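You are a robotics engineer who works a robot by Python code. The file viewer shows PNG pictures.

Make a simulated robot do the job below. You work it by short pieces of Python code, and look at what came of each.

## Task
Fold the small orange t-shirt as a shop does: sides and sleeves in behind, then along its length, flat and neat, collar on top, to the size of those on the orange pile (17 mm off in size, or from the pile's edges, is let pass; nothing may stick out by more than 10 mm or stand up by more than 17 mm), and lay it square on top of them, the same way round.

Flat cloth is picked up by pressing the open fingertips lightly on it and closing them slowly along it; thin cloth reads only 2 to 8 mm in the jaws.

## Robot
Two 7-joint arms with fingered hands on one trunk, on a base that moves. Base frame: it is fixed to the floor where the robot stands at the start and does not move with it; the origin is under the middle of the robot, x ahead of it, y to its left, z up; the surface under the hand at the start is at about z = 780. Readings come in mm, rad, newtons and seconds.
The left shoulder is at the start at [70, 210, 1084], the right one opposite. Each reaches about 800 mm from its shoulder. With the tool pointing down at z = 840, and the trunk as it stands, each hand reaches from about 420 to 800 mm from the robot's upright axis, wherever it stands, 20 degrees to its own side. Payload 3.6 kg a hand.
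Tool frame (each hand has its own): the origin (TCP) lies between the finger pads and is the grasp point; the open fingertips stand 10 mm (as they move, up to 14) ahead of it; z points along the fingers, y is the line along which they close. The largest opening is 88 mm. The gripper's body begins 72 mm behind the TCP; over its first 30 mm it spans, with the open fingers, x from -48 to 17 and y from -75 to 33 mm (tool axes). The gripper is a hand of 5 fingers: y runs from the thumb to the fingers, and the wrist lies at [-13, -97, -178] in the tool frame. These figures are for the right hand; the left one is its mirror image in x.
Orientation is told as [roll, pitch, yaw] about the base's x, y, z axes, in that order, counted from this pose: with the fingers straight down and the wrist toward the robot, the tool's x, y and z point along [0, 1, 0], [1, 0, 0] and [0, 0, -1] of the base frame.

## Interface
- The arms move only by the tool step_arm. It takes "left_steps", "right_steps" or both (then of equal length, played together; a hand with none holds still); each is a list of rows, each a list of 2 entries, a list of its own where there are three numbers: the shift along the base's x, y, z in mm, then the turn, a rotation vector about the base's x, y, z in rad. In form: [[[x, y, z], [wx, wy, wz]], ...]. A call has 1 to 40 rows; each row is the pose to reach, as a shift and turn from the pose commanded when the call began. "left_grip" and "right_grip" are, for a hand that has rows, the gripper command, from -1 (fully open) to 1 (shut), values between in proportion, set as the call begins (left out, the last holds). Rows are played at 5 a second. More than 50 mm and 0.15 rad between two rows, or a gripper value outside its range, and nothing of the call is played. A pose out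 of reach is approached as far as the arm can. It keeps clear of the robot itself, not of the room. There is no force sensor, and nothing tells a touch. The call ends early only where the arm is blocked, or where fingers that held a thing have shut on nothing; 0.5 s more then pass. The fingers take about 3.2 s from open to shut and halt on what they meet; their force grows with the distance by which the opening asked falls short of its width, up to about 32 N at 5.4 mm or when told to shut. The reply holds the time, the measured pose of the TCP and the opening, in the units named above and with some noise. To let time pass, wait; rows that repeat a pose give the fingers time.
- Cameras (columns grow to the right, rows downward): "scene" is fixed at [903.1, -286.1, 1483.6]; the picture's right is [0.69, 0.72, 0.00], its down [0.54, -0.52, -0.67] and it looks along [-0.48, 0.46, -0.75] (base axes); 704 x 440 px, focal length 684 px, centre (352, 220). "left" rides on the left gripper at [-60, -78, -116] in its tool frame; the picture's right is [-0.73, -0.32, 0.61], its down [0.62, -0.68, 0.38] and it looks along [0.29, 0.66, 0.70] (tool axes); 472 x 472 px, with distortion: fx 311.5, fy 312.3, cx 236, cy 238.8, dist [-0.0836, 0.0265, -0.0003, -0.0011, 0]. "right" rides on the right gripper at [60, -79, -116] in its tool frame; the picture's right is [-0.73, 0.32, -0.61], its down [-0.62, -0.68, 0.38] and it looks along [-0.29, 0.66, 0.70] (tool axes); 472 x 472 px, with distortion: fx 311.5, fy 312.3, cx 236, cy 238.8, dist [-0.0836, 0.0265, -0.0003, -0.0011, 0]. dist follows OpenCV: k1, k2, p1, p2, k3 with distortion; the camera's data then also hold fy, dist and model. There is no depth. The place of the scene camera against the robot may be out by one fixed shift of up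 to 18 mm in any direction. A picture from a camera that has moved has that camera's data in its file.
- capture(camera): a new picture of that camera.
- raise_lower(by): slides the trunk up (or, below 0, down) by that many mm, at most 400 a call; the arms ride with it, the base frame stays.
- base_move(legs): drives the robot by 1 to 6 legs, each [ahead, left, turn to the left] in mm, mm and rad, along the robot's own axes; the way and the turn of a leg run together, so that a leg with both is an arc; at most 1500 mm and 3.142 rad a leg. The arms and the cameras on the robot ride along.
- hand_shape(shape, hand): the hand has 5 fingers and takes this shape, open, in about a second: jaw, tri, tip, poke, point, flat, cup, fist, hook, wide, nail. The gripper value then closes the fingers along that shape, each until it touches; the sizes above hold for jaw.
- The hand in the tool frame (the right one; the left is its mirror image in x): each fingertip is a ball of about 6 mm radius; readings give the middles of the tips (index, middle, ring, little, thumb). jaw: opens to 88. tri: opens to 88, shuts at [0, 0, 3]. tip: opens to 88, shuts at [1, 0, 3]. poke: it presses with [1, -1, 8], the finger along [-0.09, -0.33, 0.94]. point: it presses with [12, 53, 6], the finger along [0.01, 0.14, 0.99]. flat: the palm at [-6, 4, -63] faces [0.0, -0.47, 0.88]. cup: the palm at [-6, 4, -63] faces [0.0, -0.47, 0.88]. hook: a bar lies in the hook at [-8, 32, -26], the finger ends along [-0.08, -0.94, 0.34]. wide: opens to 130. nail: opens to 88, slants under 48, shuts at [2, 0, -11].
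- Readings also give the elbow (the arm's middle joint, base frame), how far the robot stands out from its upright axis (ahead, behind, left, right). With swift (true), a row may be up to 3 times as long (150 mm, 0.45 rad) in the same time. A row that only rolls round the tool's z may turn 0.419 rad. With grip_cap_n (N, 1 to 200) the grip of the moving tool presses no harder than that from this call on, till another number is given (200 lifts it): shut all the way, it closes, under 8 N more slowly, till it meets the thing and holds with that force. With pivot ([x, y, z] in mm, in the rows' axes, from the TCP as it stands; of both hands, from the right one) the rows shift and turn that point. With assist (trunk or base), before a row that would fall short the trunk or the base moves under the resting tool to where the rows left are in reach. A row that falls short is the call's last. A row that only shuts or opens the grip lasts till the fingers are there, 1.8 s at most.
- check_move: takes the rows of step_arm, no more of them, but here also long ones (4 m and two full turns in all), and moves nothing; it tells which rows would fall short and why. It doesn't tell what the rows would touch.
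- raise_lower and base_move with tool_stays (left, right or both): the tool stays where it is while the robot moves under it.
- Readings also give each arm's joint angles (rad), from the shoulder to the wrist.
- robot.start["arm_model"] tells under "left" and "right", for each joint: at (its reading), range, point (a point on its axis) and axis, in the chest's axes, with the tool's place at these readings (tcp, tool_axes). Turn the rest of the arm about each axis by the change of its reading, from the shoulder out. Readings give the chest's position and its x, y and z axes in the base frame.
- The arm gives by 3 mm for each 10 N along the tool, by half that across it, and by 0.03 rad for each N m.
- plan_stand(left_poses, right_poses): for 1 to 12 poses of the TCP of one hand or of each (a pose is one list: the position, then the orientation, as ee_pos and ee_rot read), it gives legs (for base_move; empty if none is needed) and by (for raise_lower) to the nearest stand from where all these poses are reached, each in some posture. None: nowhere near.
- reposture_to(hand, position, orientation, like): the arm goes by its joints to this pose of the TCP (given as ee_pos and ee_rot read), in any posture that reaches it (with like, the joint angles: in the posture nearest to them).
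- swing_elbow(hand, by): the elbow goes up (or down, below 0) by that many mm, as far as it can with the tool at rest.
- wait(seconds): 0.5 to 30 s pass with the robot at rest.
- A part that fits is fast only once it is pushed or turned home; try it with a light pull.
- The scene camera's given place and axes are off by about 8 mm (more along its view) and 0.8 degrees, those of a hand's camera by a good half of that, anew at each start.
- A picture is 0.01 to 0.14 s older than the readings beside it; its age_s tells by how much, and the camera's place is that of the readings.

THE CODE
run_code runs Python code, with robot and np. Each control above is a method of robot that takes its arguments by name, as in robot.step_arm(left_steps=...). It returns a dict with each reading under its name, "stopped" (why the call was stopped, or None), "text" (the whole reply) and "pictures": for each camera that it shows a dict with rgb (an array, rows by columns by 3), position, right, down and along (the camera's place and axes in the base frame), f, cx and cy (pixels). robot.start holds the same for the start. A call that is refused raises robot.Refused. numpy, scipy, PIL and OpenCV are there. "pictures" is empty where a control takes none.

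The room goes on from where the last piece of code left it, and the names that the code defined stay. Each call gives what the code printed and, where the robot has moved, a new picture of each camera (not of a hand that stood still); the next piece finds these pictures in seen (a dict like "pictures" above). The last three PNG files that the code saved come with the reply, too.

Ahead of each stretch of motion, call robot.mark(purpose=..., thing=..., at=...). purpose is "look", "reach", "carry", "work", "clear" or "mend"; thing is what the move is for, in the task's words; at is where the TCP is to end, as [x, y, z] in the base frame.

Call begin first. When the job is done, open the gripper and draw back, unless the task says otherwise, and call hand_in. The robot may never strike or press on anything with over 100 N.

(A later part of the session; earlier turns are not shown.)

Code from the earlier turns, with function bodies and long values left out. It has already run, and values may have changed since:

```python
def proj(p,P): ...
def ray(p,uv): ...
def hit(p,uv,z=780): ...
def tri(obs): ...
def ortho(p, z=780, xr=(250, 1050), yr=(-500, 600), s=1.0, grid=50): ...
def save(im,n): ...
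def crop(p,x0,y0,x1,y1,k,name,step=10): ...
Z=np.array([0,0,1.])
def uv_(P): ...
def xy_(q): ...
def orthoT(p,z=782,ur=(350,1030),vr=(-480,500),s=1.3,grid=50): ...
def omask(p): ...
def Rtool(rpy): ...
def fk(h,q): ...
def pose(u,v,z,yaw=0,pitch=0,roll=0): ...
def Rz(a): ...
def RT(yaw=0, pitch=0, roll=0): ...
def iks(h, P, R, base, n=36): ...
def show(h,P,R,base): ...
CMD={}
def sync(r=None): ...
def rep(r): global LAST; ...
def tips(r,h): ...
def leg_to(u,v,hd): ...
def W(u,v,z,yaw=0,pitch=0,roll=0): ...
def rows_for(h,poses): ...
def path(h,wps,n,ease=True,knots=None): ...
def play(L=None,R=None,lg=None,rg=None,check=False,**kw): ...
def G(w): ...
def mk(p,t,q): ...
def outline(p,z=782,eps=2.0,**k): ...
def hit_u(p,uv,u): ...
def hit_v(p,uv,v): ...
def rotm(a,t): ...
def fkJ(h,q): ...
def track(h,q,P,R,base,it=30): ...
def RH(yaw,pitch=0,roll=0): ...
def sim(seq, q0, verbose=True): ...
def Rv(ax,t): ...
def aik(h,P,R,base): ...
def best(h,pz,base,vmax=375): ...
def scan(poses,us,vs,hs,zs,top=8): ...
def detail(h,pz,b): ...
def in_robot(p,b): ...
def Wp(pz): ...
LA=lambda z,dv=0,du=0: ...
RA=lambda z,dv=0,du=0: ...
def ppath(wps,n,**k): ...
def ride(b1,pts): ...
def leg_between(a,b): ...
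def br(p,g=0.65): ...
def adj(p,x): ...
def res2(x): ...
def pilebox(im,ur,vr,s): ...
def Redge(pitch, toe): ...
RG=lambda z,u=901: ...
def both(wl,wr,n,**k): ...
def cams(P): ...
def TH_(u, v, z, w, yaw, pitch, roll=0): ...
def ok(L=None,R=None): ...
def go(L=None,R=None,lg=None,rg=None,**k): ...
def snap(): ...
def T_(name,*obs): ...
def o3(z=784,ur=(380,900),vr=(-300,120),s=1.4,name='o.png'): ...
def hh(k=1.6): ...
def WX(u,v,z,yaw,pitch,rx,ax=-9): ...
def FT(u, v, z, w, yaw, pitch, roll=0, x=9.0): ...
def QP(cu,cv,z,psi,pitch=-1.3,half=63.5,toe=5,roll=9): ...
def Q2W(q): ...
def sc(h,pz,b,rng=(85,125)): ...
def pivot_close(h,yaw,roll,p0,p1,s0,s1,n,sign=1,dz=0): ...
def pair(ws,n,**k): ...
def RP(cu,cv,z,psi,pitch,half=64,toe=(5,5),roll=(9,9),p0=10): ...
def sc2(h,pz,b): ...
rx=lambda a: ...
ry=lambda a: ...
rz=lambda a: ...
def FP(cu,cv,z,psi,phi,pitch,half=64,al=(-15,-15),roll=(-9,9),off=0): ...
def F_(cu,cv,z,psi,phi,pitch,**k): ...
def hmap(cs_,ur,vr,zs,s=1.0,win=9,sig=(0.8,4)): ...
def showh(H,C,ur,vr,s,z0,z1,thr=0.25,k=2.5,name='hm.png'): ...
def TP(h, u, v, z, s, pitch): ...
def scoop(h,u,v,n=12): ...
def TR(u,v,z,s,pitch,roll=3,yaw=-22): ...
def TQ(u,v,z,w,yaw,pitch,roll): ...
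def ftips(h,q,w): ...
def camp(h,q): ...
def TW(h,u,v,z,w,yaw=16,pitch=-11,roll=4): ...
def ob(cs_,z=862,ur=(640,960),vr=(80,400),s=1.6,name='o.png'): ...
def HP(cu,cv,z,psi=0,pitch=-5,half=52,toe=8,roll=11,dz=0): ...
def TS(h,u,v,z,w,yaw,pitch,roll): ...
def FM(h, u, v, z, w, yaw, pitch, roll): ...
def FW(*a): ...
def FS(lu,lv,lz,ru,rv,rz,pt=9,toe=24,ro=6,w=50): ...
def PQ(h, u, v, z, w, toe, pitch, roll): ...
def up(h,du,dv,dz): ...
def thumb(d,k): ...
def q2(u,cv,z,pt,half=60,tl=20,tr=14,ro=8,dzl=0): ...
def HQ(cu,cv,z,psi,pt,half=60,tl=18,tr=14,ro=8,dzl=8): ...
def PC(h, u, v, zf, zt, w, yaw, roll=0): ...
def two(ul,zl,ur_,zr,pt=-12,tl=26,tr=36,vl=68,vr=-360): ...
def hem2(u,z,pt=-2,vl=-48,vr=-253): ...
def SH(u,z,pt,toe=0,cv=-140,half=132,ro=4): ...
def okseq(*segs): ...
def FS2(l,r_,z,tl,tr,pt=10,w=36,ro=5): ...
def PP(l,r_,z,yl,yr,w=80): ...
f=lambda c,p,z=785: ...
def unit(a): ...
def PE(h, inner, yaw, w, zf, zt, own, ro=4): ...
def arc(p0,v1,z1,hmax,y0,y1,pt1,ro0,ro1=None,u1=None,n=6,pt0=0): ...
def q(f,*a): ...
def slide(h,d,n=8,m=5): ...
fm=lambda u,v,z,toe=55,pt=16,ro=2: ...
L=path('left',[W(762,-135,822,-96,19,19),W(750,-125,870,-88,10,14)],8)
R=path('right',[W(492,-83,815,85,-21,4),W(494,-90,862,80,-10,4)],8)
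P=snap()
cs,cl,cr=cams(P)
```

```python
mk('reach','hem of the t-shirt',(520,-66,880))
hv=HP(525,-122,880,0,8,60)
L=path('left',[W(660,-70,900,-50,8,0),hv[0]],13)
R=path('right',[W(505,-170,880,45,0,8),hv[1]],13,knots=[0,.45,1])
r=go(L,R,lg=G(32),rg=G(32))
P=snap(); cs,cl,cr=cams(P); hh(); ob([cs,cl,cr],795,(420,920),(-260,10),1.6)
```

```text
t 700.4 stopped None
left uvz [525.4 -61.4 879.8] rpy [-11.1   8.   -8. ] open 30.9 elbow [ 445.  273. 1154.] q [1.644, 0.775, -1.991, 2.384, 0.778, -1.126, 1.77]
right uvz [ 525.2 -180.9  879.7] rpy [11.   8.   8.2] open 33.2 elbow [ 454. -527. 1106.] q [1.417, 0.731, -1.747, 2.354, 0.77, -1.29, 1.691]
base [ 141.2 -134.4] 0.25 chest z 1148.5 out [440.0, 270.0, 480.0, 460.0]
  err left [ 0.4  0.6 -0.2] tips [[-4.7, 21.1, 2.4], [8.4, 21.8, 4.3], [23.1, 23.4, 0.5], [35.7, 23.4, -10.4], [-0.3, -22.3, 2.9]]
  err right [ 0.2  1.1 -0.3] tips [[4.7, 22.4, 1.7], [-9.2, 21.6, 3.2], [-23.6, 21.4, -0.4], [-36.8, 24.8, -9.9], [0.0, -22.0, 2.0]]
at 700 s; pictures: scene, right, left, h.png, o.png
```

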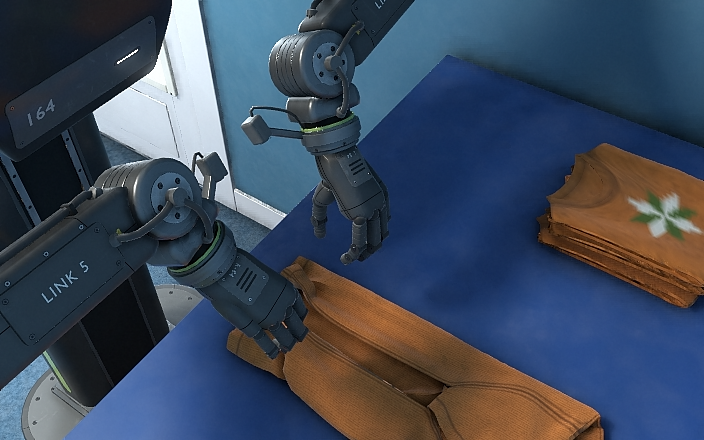

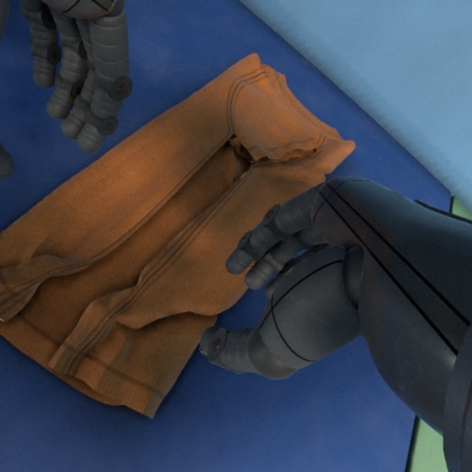

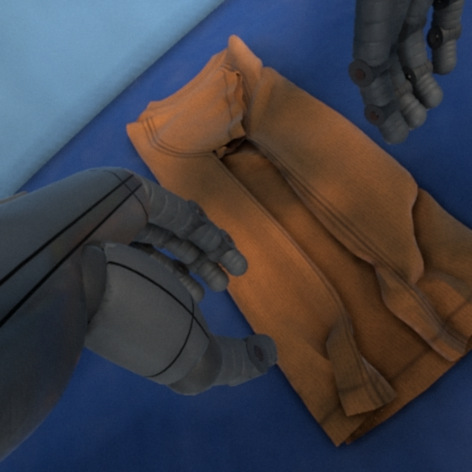

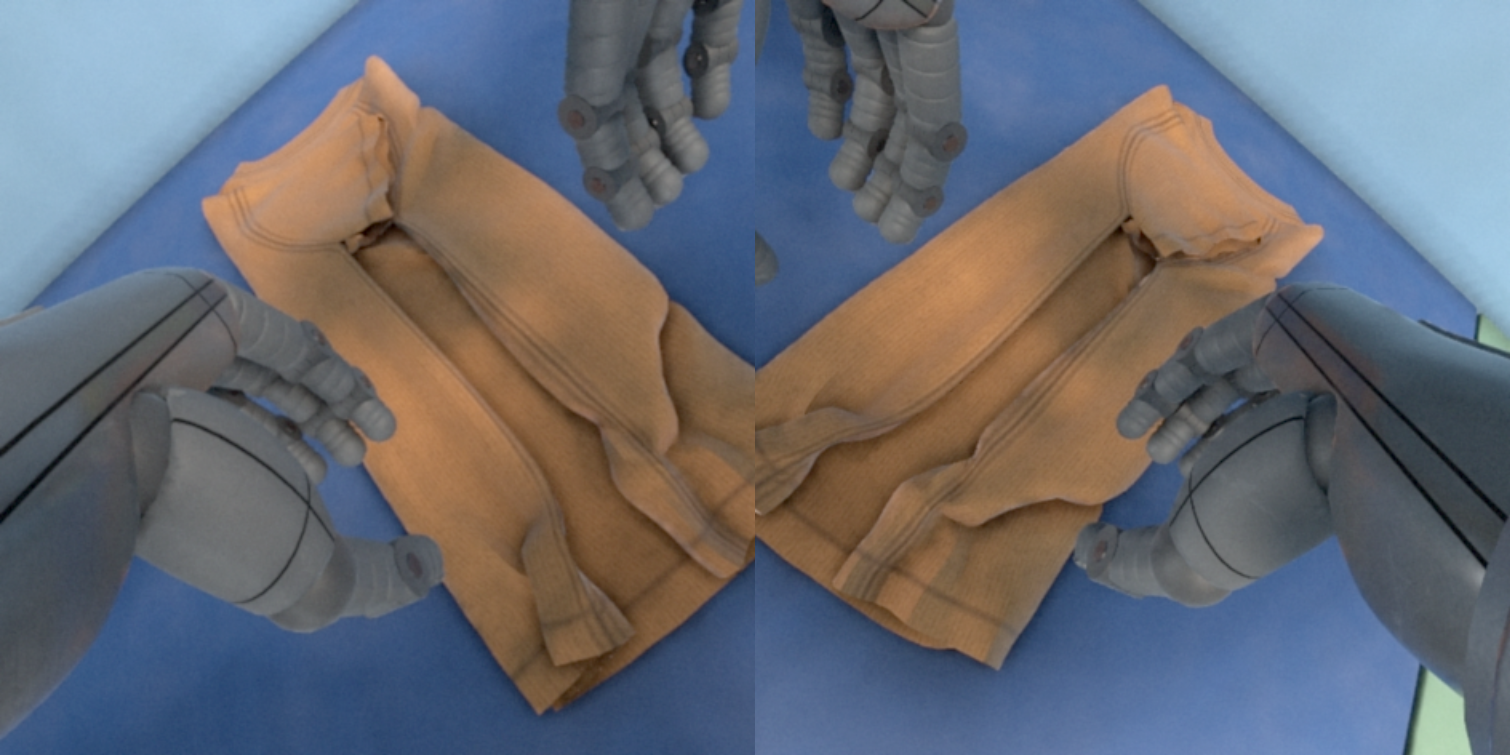

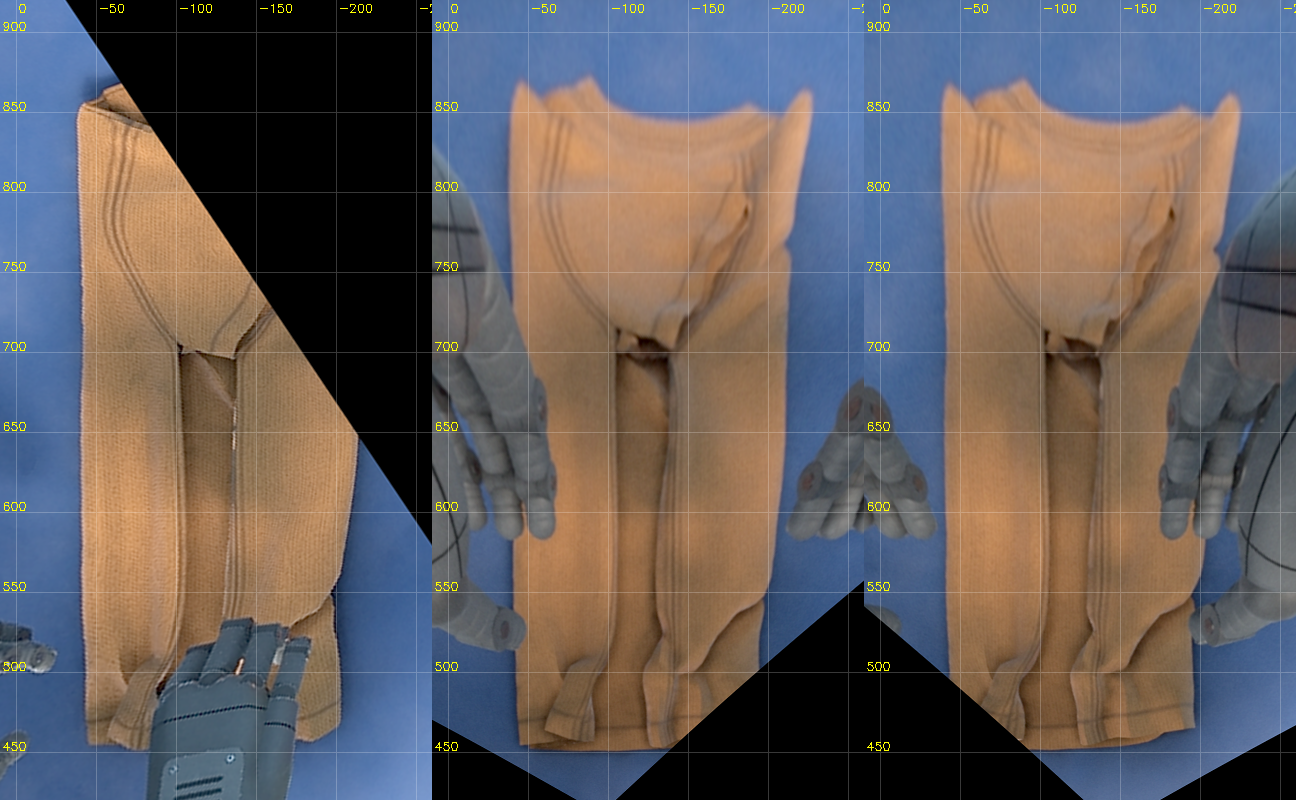

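```python
mk('reach','hem of the t-shirt',(480,-66,792))
r=robot.base_move(legs=[leg_to(92,-134,0)]); rep(r); sync(r)
pl=PC('left',480,-66,790.2,789.5,32,-6,-11); pr=PC('right',483,-177,790.2,789.5,32,6,11)
r=go(path('left',[(pl[0]+Z*30,pl[1]),pl],9),path('right',[(pr[0]+Z*30,pr[1]),pr],9)); print(tips(r,'left').round(1),tips(r,'right').round(1))
P=snap(); cs,cl,cr=cams(P); hh()
```

```text
t 701.8 stopped None
left uvz [474.9 -62.5 880.4] rpy [-11.1   7.8  -8.2] open 30.9 elbow [ 398.  272. 1154.] q [1.644, 0.773, -1.991, 2.384, 0.777, -1.127, 1.772]
right uvz [ 474.3 -181.6  880.7] rpy [11.   7.9  8. ] open 33.3 elbow [ 403. -527. 1106.] q [1.417, 0.731, -1.747, 2.356, 0.77, -1.29, 1.691]
base [  94.7 -135.5] 0.08 chest z 1148.6 out [440.0, 270.0, 480.0, 460.0]
t 704.1 stopped None
left uvz [481.4 -65.3 794.3] rpy [-11.1  -1.   -5.9] open 32.0 elbow [ 400.  259. 1084.] q [1.361, 0.712, -2.087, 2.276, 0.25, -1.166, 1.967]
right uvz [ 484.5 -177.3  792.7] rpy [11.1 -0.9  5.8] open 33.3 elbow [ 400. -511. 1056.] q [1.239, 0.665, -1.946, 2.234, 0.272, -1.229, 1.885]
base [  94.6 -135.5] 0.08 chest z 1149.6 out [450.0, 270.0, 460.0, 450.0]
  err left [1.4 0.2 1.8] tips [[-4.7, 21.1, 2.4], [8.9, 21.4, 2.4], [23.3, 21.7, 0.8], [35.7, 23.4, -10.4], [0.8, -22.6, 2.2]]
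  err right [1.4 0.2 0.2] tips [[4.7, 22.4, 1.7], [-9.2, 21.6, 3.2], [-23.6, 21.4, -0.4], [-36.8, 24.8, -9.9], [0.0, -22.0, 2.0]]
[[501.9 -72.5 793.2]
 [503.6 -59.2 790.6]
 [505.4 -44.9 789.4]
 [508.5 -30.8 798. ]
 [459.  -62.6 791.6]] [[ 506.3 -170.1  792.3]
 [ 506.9 -183.4  788.1]
 [ 508.2 -198.2  788.9]
 [ 512.9 -212.6  795.7]
 [ 462.6 -179.1  790.4]]
at 704 s; pictures: scene, right, left, h.png
```

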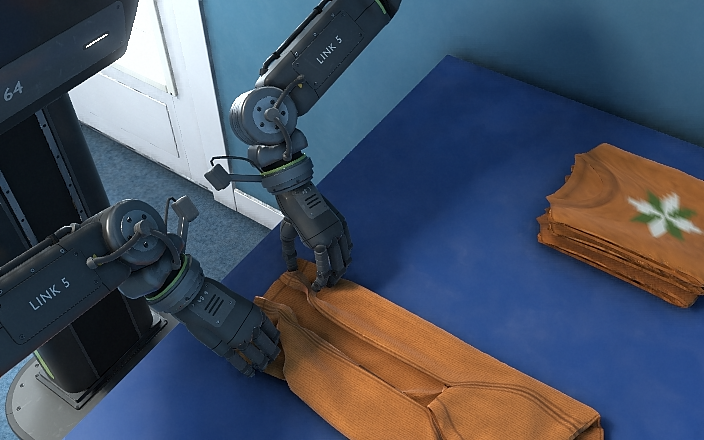

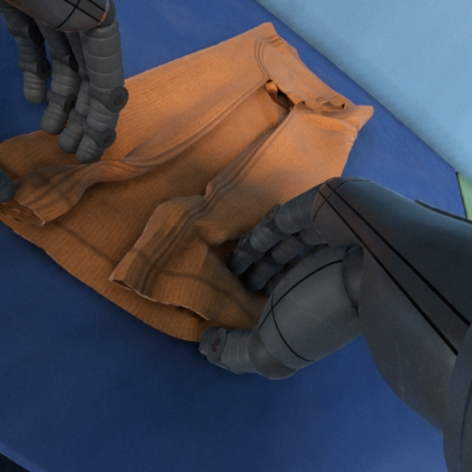

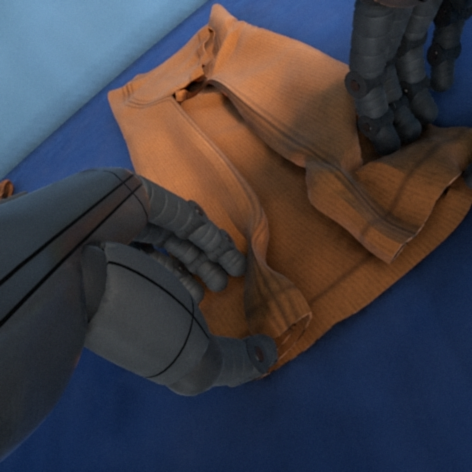

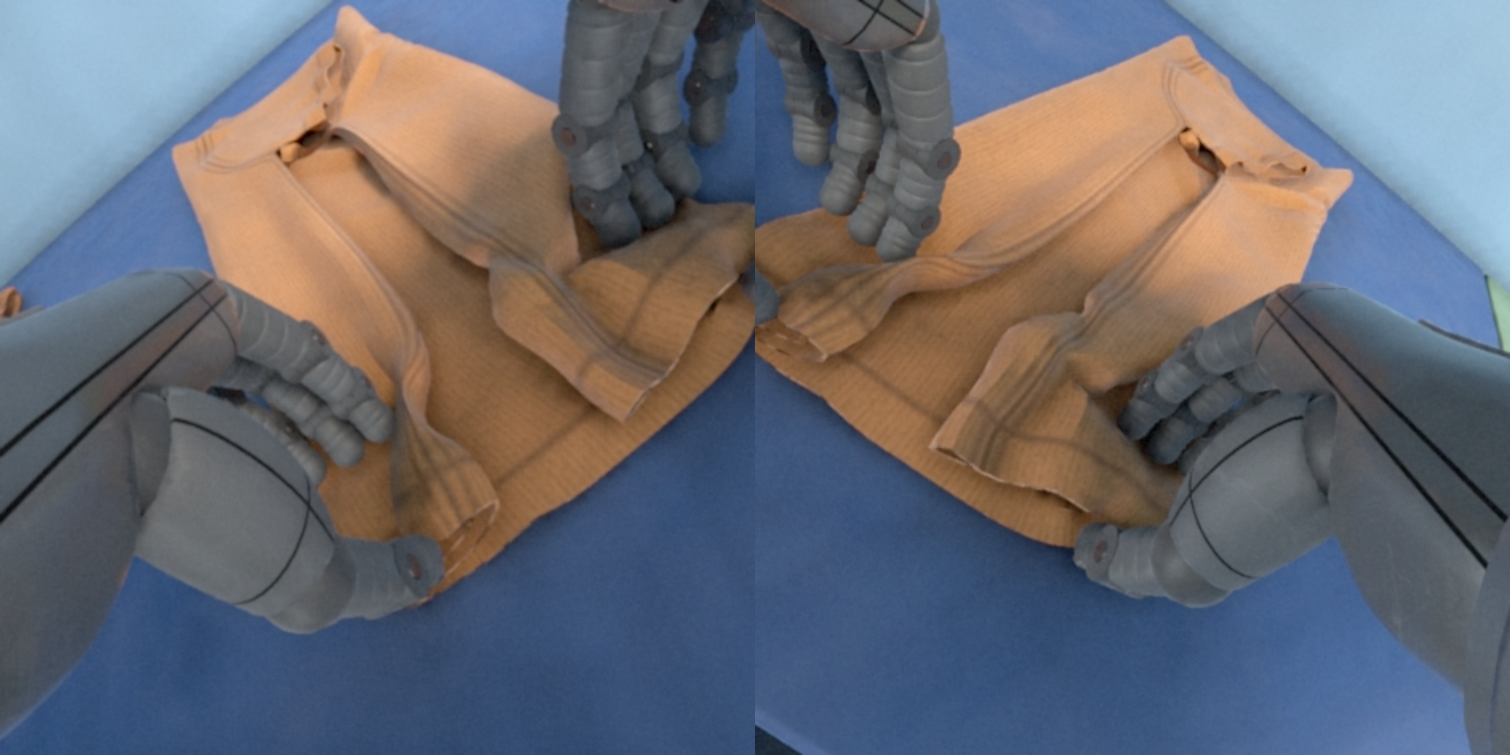

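```python
r=go([CMD['left']]*2,[up('right',-0.5,0,-1.2),up('right',-1,0,-2.3)])
r=go(slide('left',(11,-1)),slide('right',(11,1)),lg=1,rg=1)
mk('work','hem of the t-shirt',(800,-66,825))
r=go(*pair([HP(505,-121.5,840,0,-1,55.5,6)],6))
P=snap(); cs,cl,cr=cams(P); hh()
```

```text
t 705.1 stopped None
left uvz [481.4 -65.6 794.2] rpy [-11.1  -1.   -6. ] open 32.8 elbow [ 400.  259. 1084.] q [1.361, 0.712, -2.087, 2.276, 0.25, -1.164, 1.965]
right uvz [ 484.5 -177.8  792.5] rpy [11.  -1.2  5.8] open 31.6 elbow [ 400. -512. 1055.] q [1.236, 0.665, -1.946, 2.234, 0.265, -1.232, 1.885]
base [  94.6 -135.5] 0.08 chest z 1149.4 out [450.0, 270.0, 460.0, 450.0]
  err left [ 1.4 -0.1  1.7] tips [[-4.7, 21.1, 2.4], [8.9, 21.4, 2.4], [23.3, 21.7, 0.8], [35.7, 23.4, -10.4], [0.8, -22.6, 2.2]]
  err right [ 2.5 -0.3  2.3] tips [[6.3, 21.8, 3.5], [-8.9, 20.4, 3.4], [-23.6, 21.4, -0.4], [-36.8, 24.8, -9.9], [0.0, -22.0, 2.0]]
t 707.2 stopped None
left uvz [492.5 -66.1 794.3] rpy [-11.1  -0.9  -5.9] open 0.2 elbow [ 402.  257. 1086.] q [1.37, 0.709, -2.075, 2.243, 0.276, -1.136, 1.948]
right uvz [ 494.6 -176.5  792.1] rpy [11.1 -0.9  5.8] open 0.0 elbow [ 402. -510. 1057.] q [1.244, 0.66, -1.934, 2.203, 0.291, -1.204, 1.866]
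base [  94.6 -135.5] 0.08 chest z 1149.3 out [450.0, 270.0, 460.0, 450.0]
  err left [1.5 0.3 1.8] tips [[-6.3, 4.0, 4.3], [7.2, 4.0, 2.6], [24.2, -1.1, 0.7], [35.3, 1.3, -9.9], [-0.3, -9.8, 3.4]]
  err right [ 1.6 -0.   1.9] tips [[6.0, 5.1, 4.8], [-9.3, 5.5, 2.1], [-22.4, 1.4, 1.3], [-35.8, 0.4, -11.3], [0.4, -7.6, 3.6]]
t 708.9 stopped None
left uvz [506.9 -65.9 839.5] rpy [-11.1  -0.7  -5.9] open 0.0 elbow [ 403.  263. 1118.] q [1.501, 0.735, -2.033, 2.299, 0.442, -1.14, 1.892]
right uvz [ 506.3 -177.5  839.4] rpy [11.1 -0.7  5.8] open 0.0 elbow [ 407. -517. 1086.] q [1.361, 0.688, -1.878, 2.271, 0.452, -1.234, 1.819]
base [  94.6 -135.5] 0.08 chest z 1147.9 out [460.0, 270.0, 470.0, 450.0]
  err left [ 1.9  0.1 -0.5] tips [[-7.2, 6.3, 5.0], [8.1, 2.8, 3.1], [22.2, -1.3, -0.2], [34.5, -0.3, -10.2], [-1.4, -4.9, 2.3]]
  err right [ 1.3 -0.5 -0.6] tips [[6.0, 5.1, 4.8], [-7.7, 6.9, 1.7], [-23.0, -1.0, 0.3], [-36.2, -0.2, -11.1], [1.4, -8.2, 2.5]]
at 709 s; pictures: scene, right, left, h.png
```

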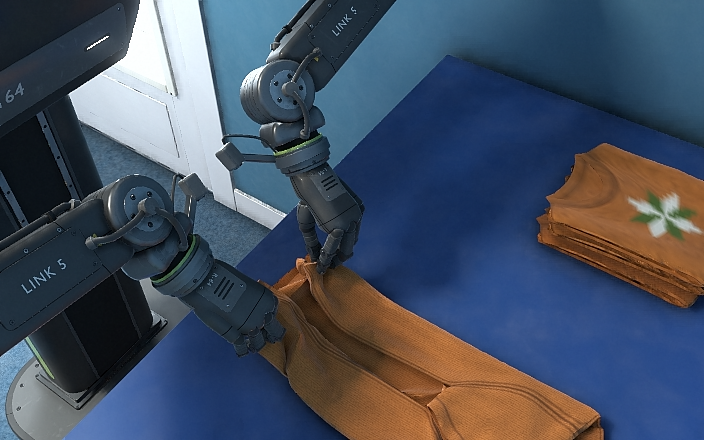

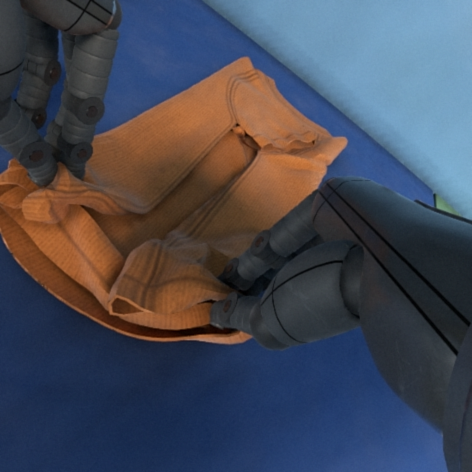

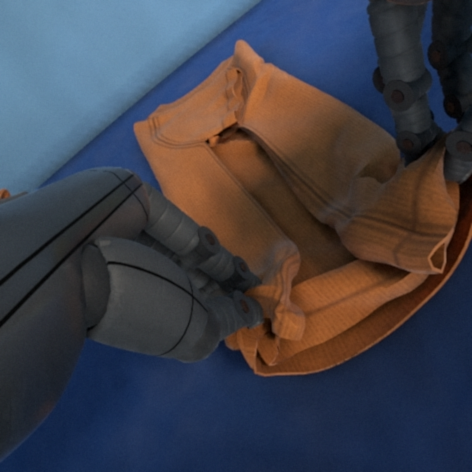

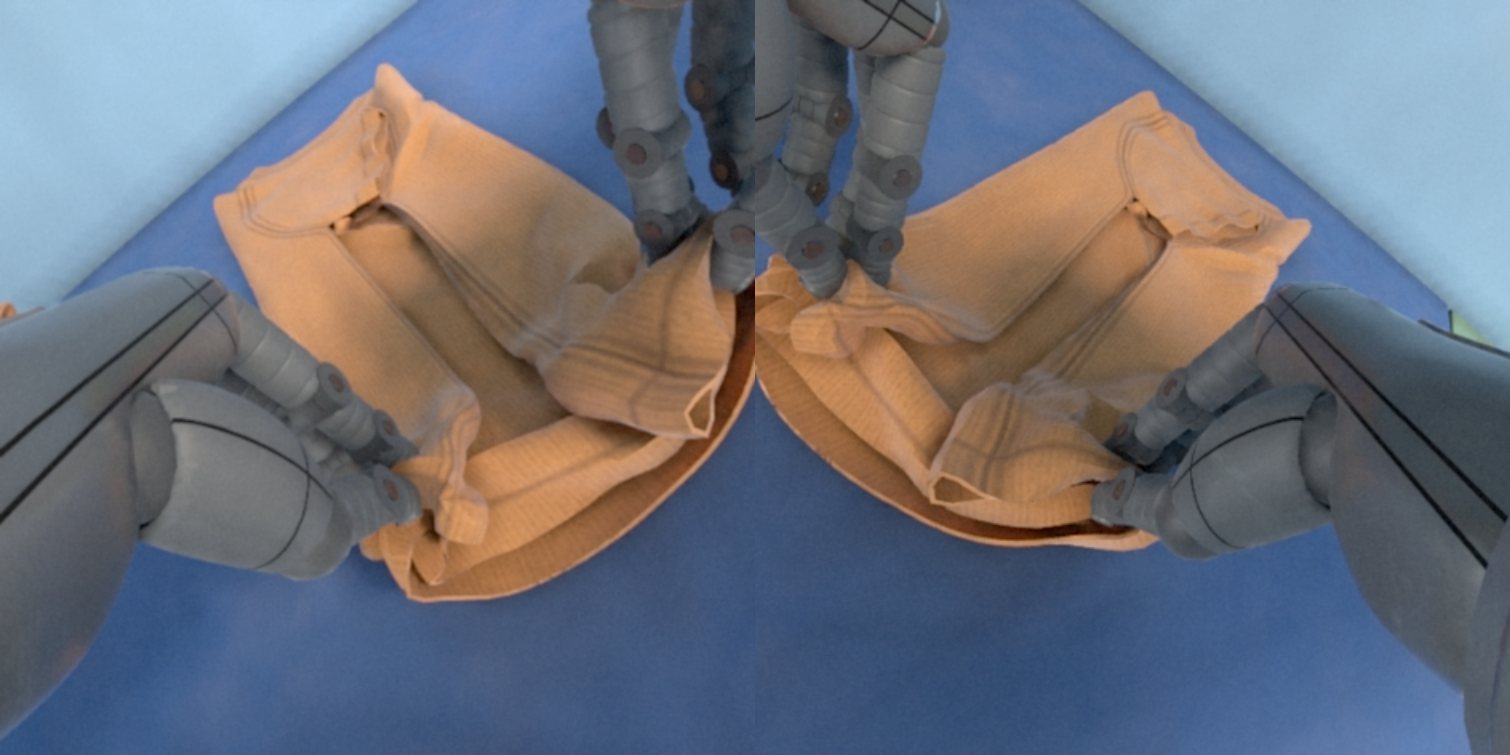

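```python
r=go(*pair([HP(540,-122.5,882,0,3,55.5,6),HP(595,-124,912,0,8,55.5,6)],8))
r=robot.base_move(legs=[leg_to(175,-135,0)]); rep(r); sync(r)
r=go(*pair([HP(735,-127,892,0,16,55.5,6),HP(775,-127.5,855,0,20,55.5,6)],9))
P=snap(); cs,cl,cr=cams(P); hh(); ob([cs,cl,cr],800,(600,920),(-260,10),1.8)
```

```text
t 711.7 stopped None
left uvz [597.  -68.7 911.4] rpy [-10.9   7.8  -5.9] open 0.0 elbow [ 417.  244. 1179.] q [1.726, 0.66, -1.929, 1.962, 1.089, -0.976, 1.468]
right uvz [ 597.3 -180.6  910.6] rpy [11.2  8.   6. ] open 0.0 elbow [ 422. -504. 1145.] q [1.574, 0.639, -1.747, 1.937, 1.045, -1.096, 1.424]
base [  94.6 -135.5] 0.08 chest z 1149.1 out [560.0, 270.0, 450.0, 440.0]
  err left [ 2.  -0.2 -0.6] tips [[-7.2, 6.3, 5.0], [8.1, 2.8, 3.1], [22.2, -1.3, -0.2], [34.5, -0.3, -10.2], [-1.4, -4.9, 2.3]]
  err right [ 2.3 -1.1 -1.4] tips [[6.0, 5.1, 4.8], [-6.9, 6.3, 2.2], [-23.0, -1.0, 0.3], [-36.2, -0.2, -11.1], [1.4, -8.2, 2.5]]
t 713.5 stopped None
left uvz [676.8 -69.8 911.6] rpy [-11.    8.1  -6. ] open 0.0 elbow [ 499.  242. 1179.] q [1.726, 0.66, -1.929, 1.958, 1.096, -0.976, 1.463]
right uvz [ 677.1 -181.7  910.8] rpy [11.1  8.   5.9] open 0.0 elbow [ 502. -505. 1145.] q [1.574, 0.639, -1.747, 1.937, 1.044, -1.096, 1.424]
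base [ 173.1 -132.7] -0.5 chest z 1149.1 out [550.0, 270.0, 450.0, 440.0]
t 716.6 stopped None
left uvz [775.3 -72.2 854.3] rpy [-11.   19.8  -6.3] open 0.0 elbow [ 536.  166. 1135.] q [1.55, 0.384, -1.873, 1.23, 1.548, -0.939, 0.871]
right uvz [ 775.5 -182.5  855.5] rpy [11.1 19.9  6.1] open 0.0 elbow [ 533. -427. 1109.] q [1.443, 0.367, -1.682, 1.206, 1.41, -1.049, 0.873]
base [ 173.1 -132.6] -0.5 chest z 1149.5 out [660.0, 270.0, 380.0, 360.0]
  err left [ 0.3 -0.2 -0.7] tips [[-6.8, 6.3, 4.9], [8.1, 2.8, 3.1], [22.2, -1.3, -0.2], [34.5, -0.3, -10.2], [-1.4, -4.9, 2.3]]
  err right [0.5 0.5 0.5] tips [[6.7, 4.0, 4.6], [-11.4, 6.0, 2.8], [-22.7, -2.6, 0.4], [-36.2, -0.2, -11.1], [-2.2, -6.6, 1.6]]
at 717 s; pictures: scene, right, left, h.png, o.png
```

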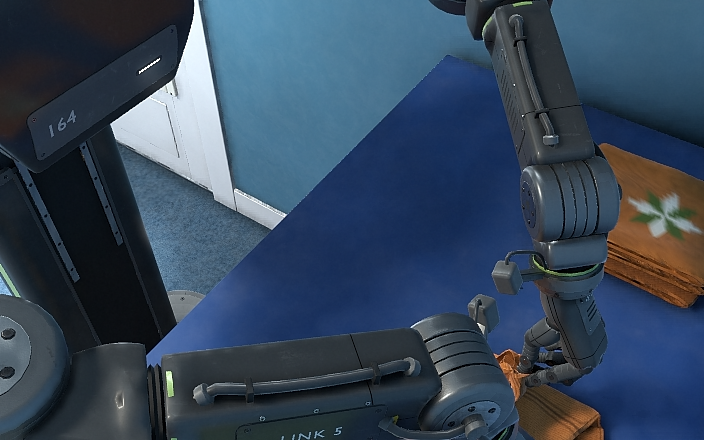

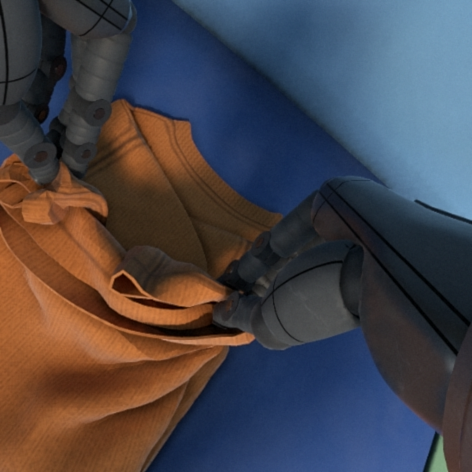

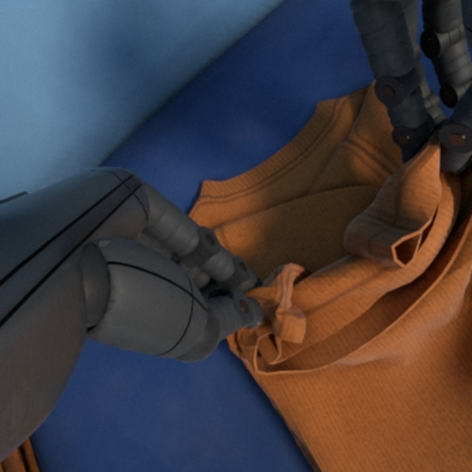

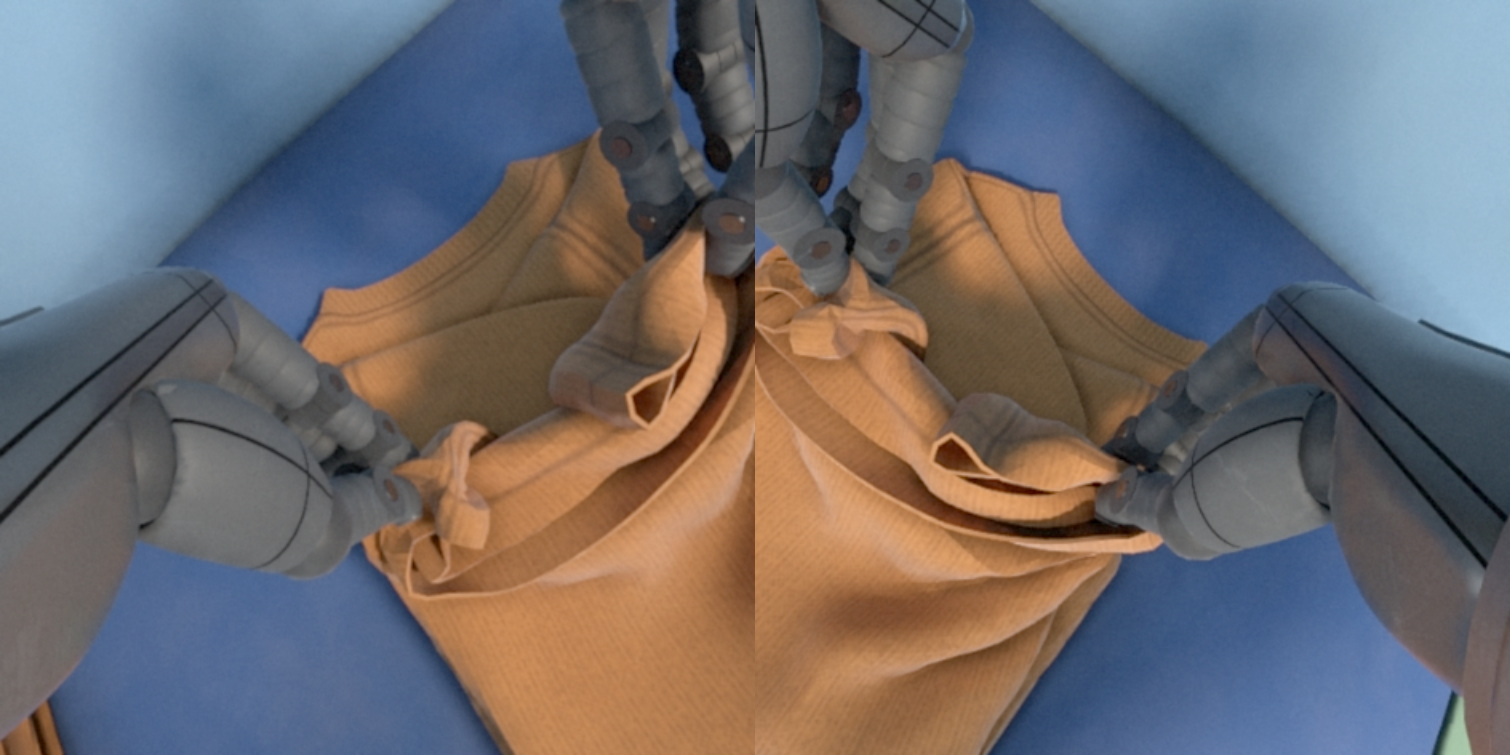

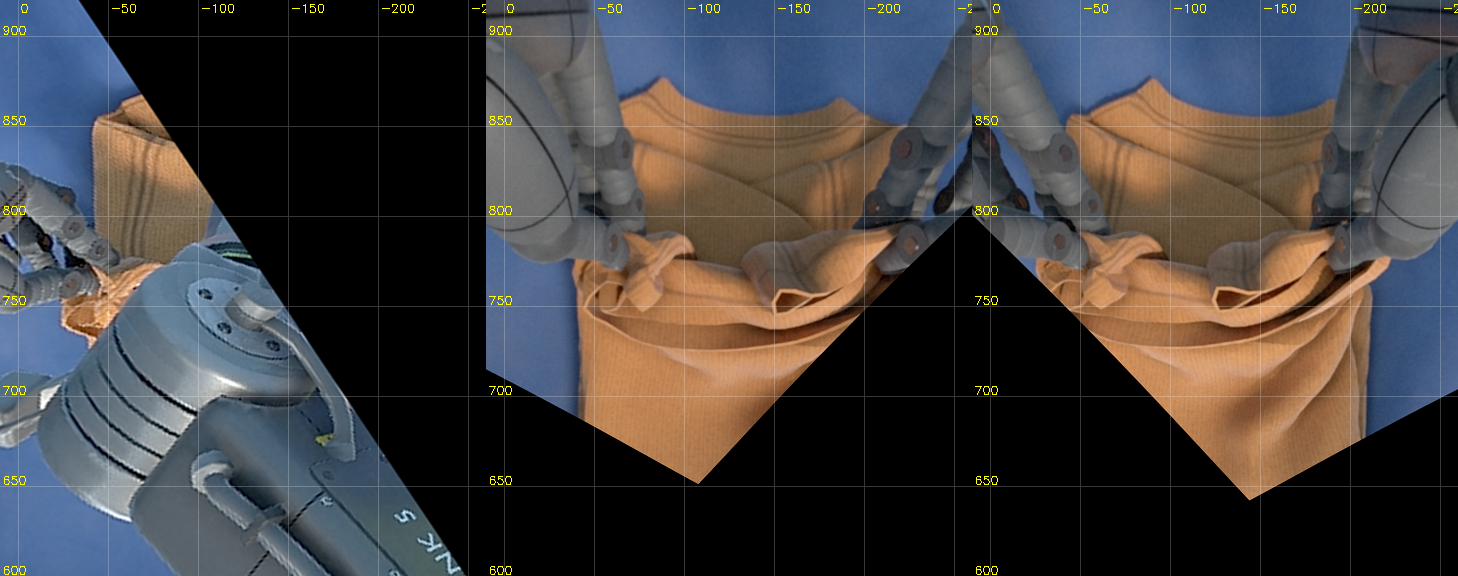

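```python
r=go(*pair([HP(790,-127.5,838,0,23,55.5,6),HP(798,-127.5,820,0,25,55.5,6)],6))
mk('clear','hem of the t-shirt',(800,-70,875))
r=go(*pair([HP(806,-127.5,826,0,22,56,6),HP(803,-127.5,875,0,14,60,6)],8),lg=G(44),rg=G(44))
P=snap(); cs,cl,cr=cams(P); hh(); ob([cs,cl,cr],805,(600,920),(-260,10),1.8)
```

```text
t 718.9 stopped None
left uvz [799.1 -71.6 819.8] rpy [-11.   24.8  -6.1] open 0.0 elbow [ 542.  119. 1101.] q [1.433, 0.232, -1.808, 0.86, 1.667, -1.007, 0.62]
right uvz [ 798.2 -182.2  820.7] rpy [10.9 24.9  6. ] open 0.0 elbow [ 539. -377. 1085.] q [1.365, 0.199, -1.639, 0.831, 1.511, -1.086, 0.632]
base [ 173.1 -132.6] -0.5 chest z 1149.5 out [690.0, 270.0, 330.0, 310.0]
  err left [ 1.1  0.4 -0.2] tips [[-6.8, 6.3, 4.9], [8.1, 2.8, 3.1], [22.2, -1.3, -0.2], [34.5, -0.3, -10.2], [-1.4, -4.9, 2.3]]
  err right [0.2 0.8 0.7] tips [[5.7, 5.2, 3.7], [-11.5, 7.0, 2.8], [-22.7, -2.6, 0.4], [-36.2, -0.2, -11.1], [-1.0, -6.0, 1.4]]
t 721.0 stopped None
left uvz [803.5 -67.7 875.4] rpy [-11.   14.2  -6. ] open 44.0 elbow [ 536.  166. 1143.] q [1.583, 0.384, -1.873, 1.199, 1.517, -0.89, 0.86]
right uvz [ 803.2 -187.   875. ] rpy [10.8 14.2  6. ] open 44.4 elbow [ 535. -427. 1120.] q [1.489, 0.365, -1.702, 1.176, 1.388, -0.986, 0.86]
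base [ 173.1 -132.6] -0.5 chest z 1148.3 out [700.0, 270.0, 380.0, 360.0]
  err left [ 0.5 -0.2  0.4] tips [[-5.2, 27.3, 2.5], [9.1, 27.8, 3.1], [23.3, 27.7, 1.7], [34.3, 29.9, -10.4], [0.2, -29.0, 1.9]]
  err right [ 0.2  0.5 -0. ] tips [[4.9, 27.8, 2.4], [-9.3, 27.9, 3.4], [-23.2, 29.1, 0.5], [-36.4, 30.5, -10.5], [-0.2, -29.2, 3.4]]
at 721 s; pictures: scene, right, left, h.png, o.png
```

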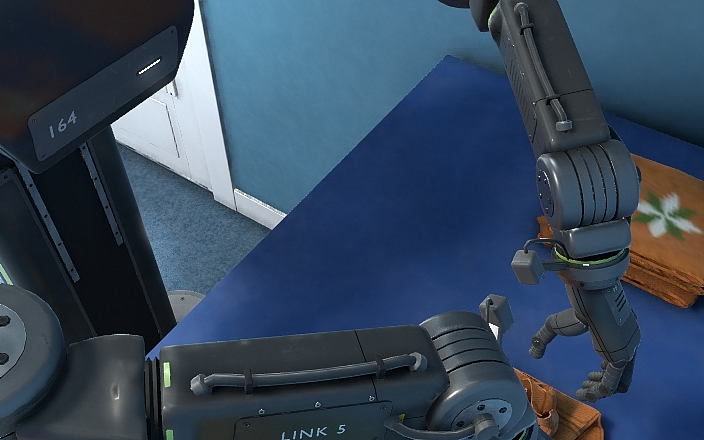

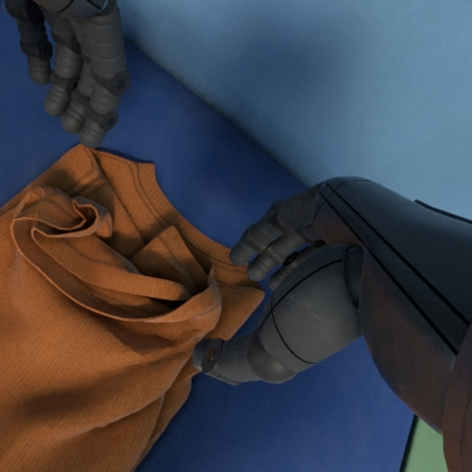

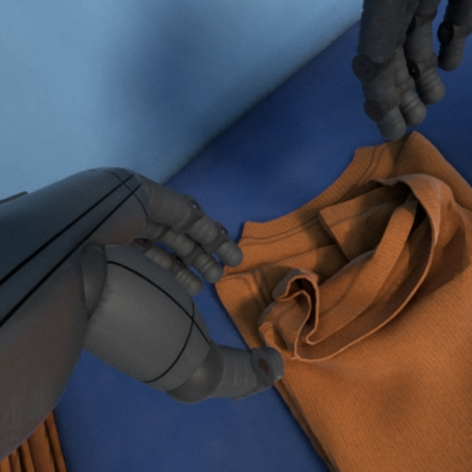

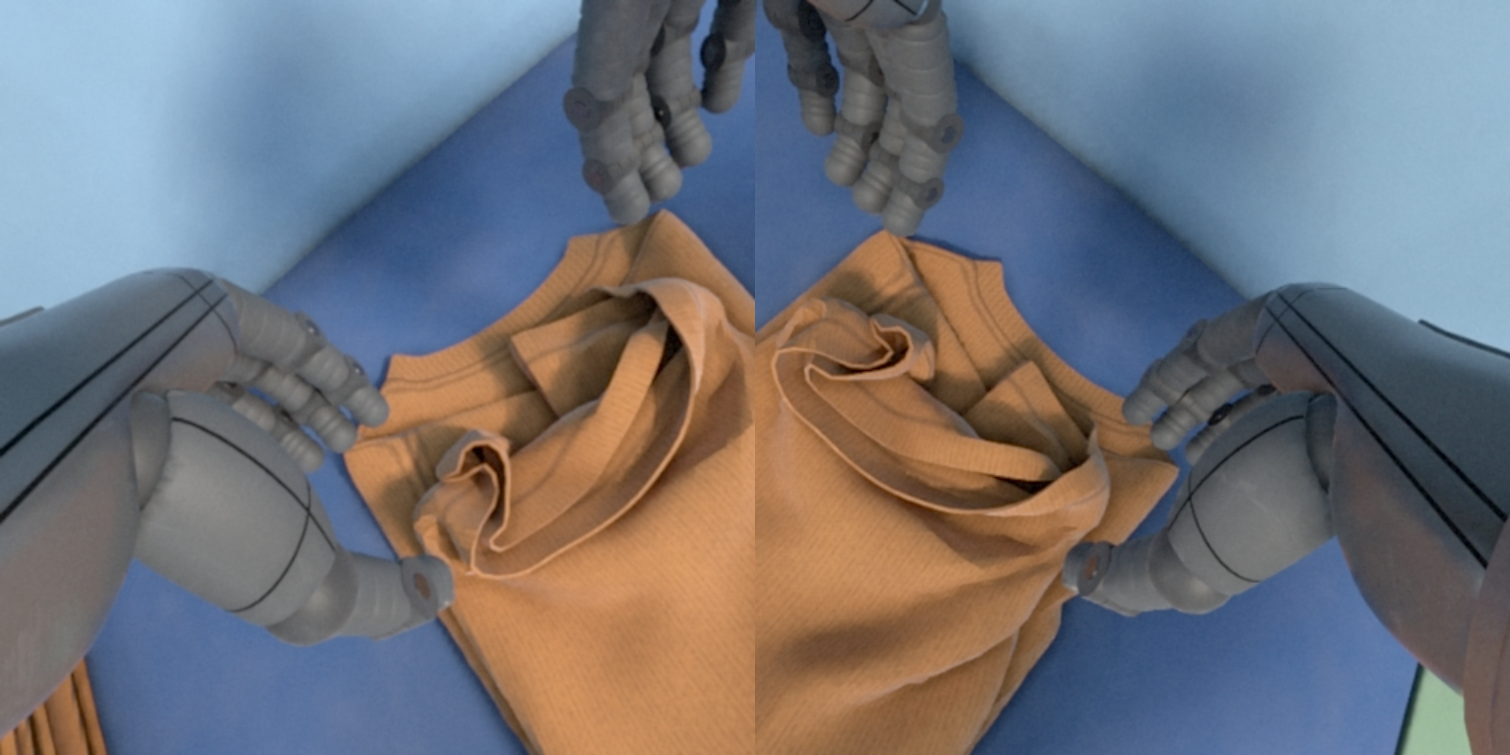

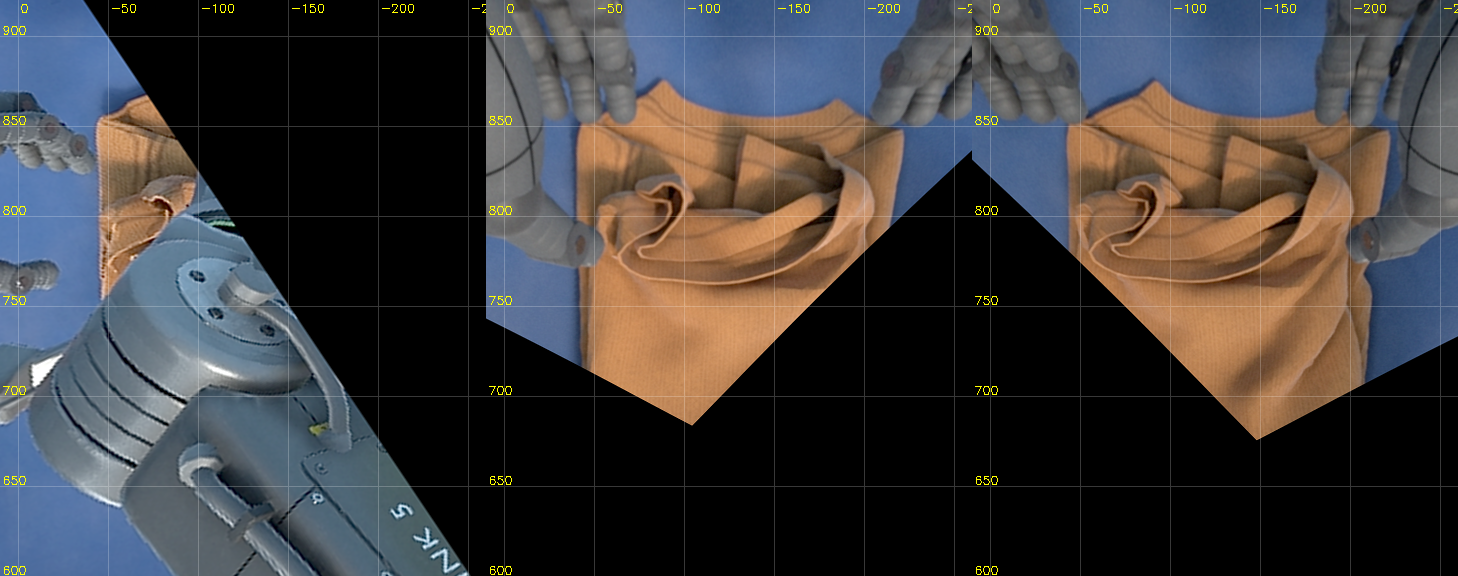

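```python
crop(br(cl),210,130,472,400,3.6,'a.png'); crop(br(cr),0,130,270,400,3.6,'b.png')
H,C=hmap([cl,cr],(690,880),(-230,-30),list(range(786,862,2)),s=1.5,win=7); showh(H,C,(690,880),(-230,-30),1.5,786,860,k=3)
```

```text
at 721 s; pictures: a.png, b.png, hm.png
```

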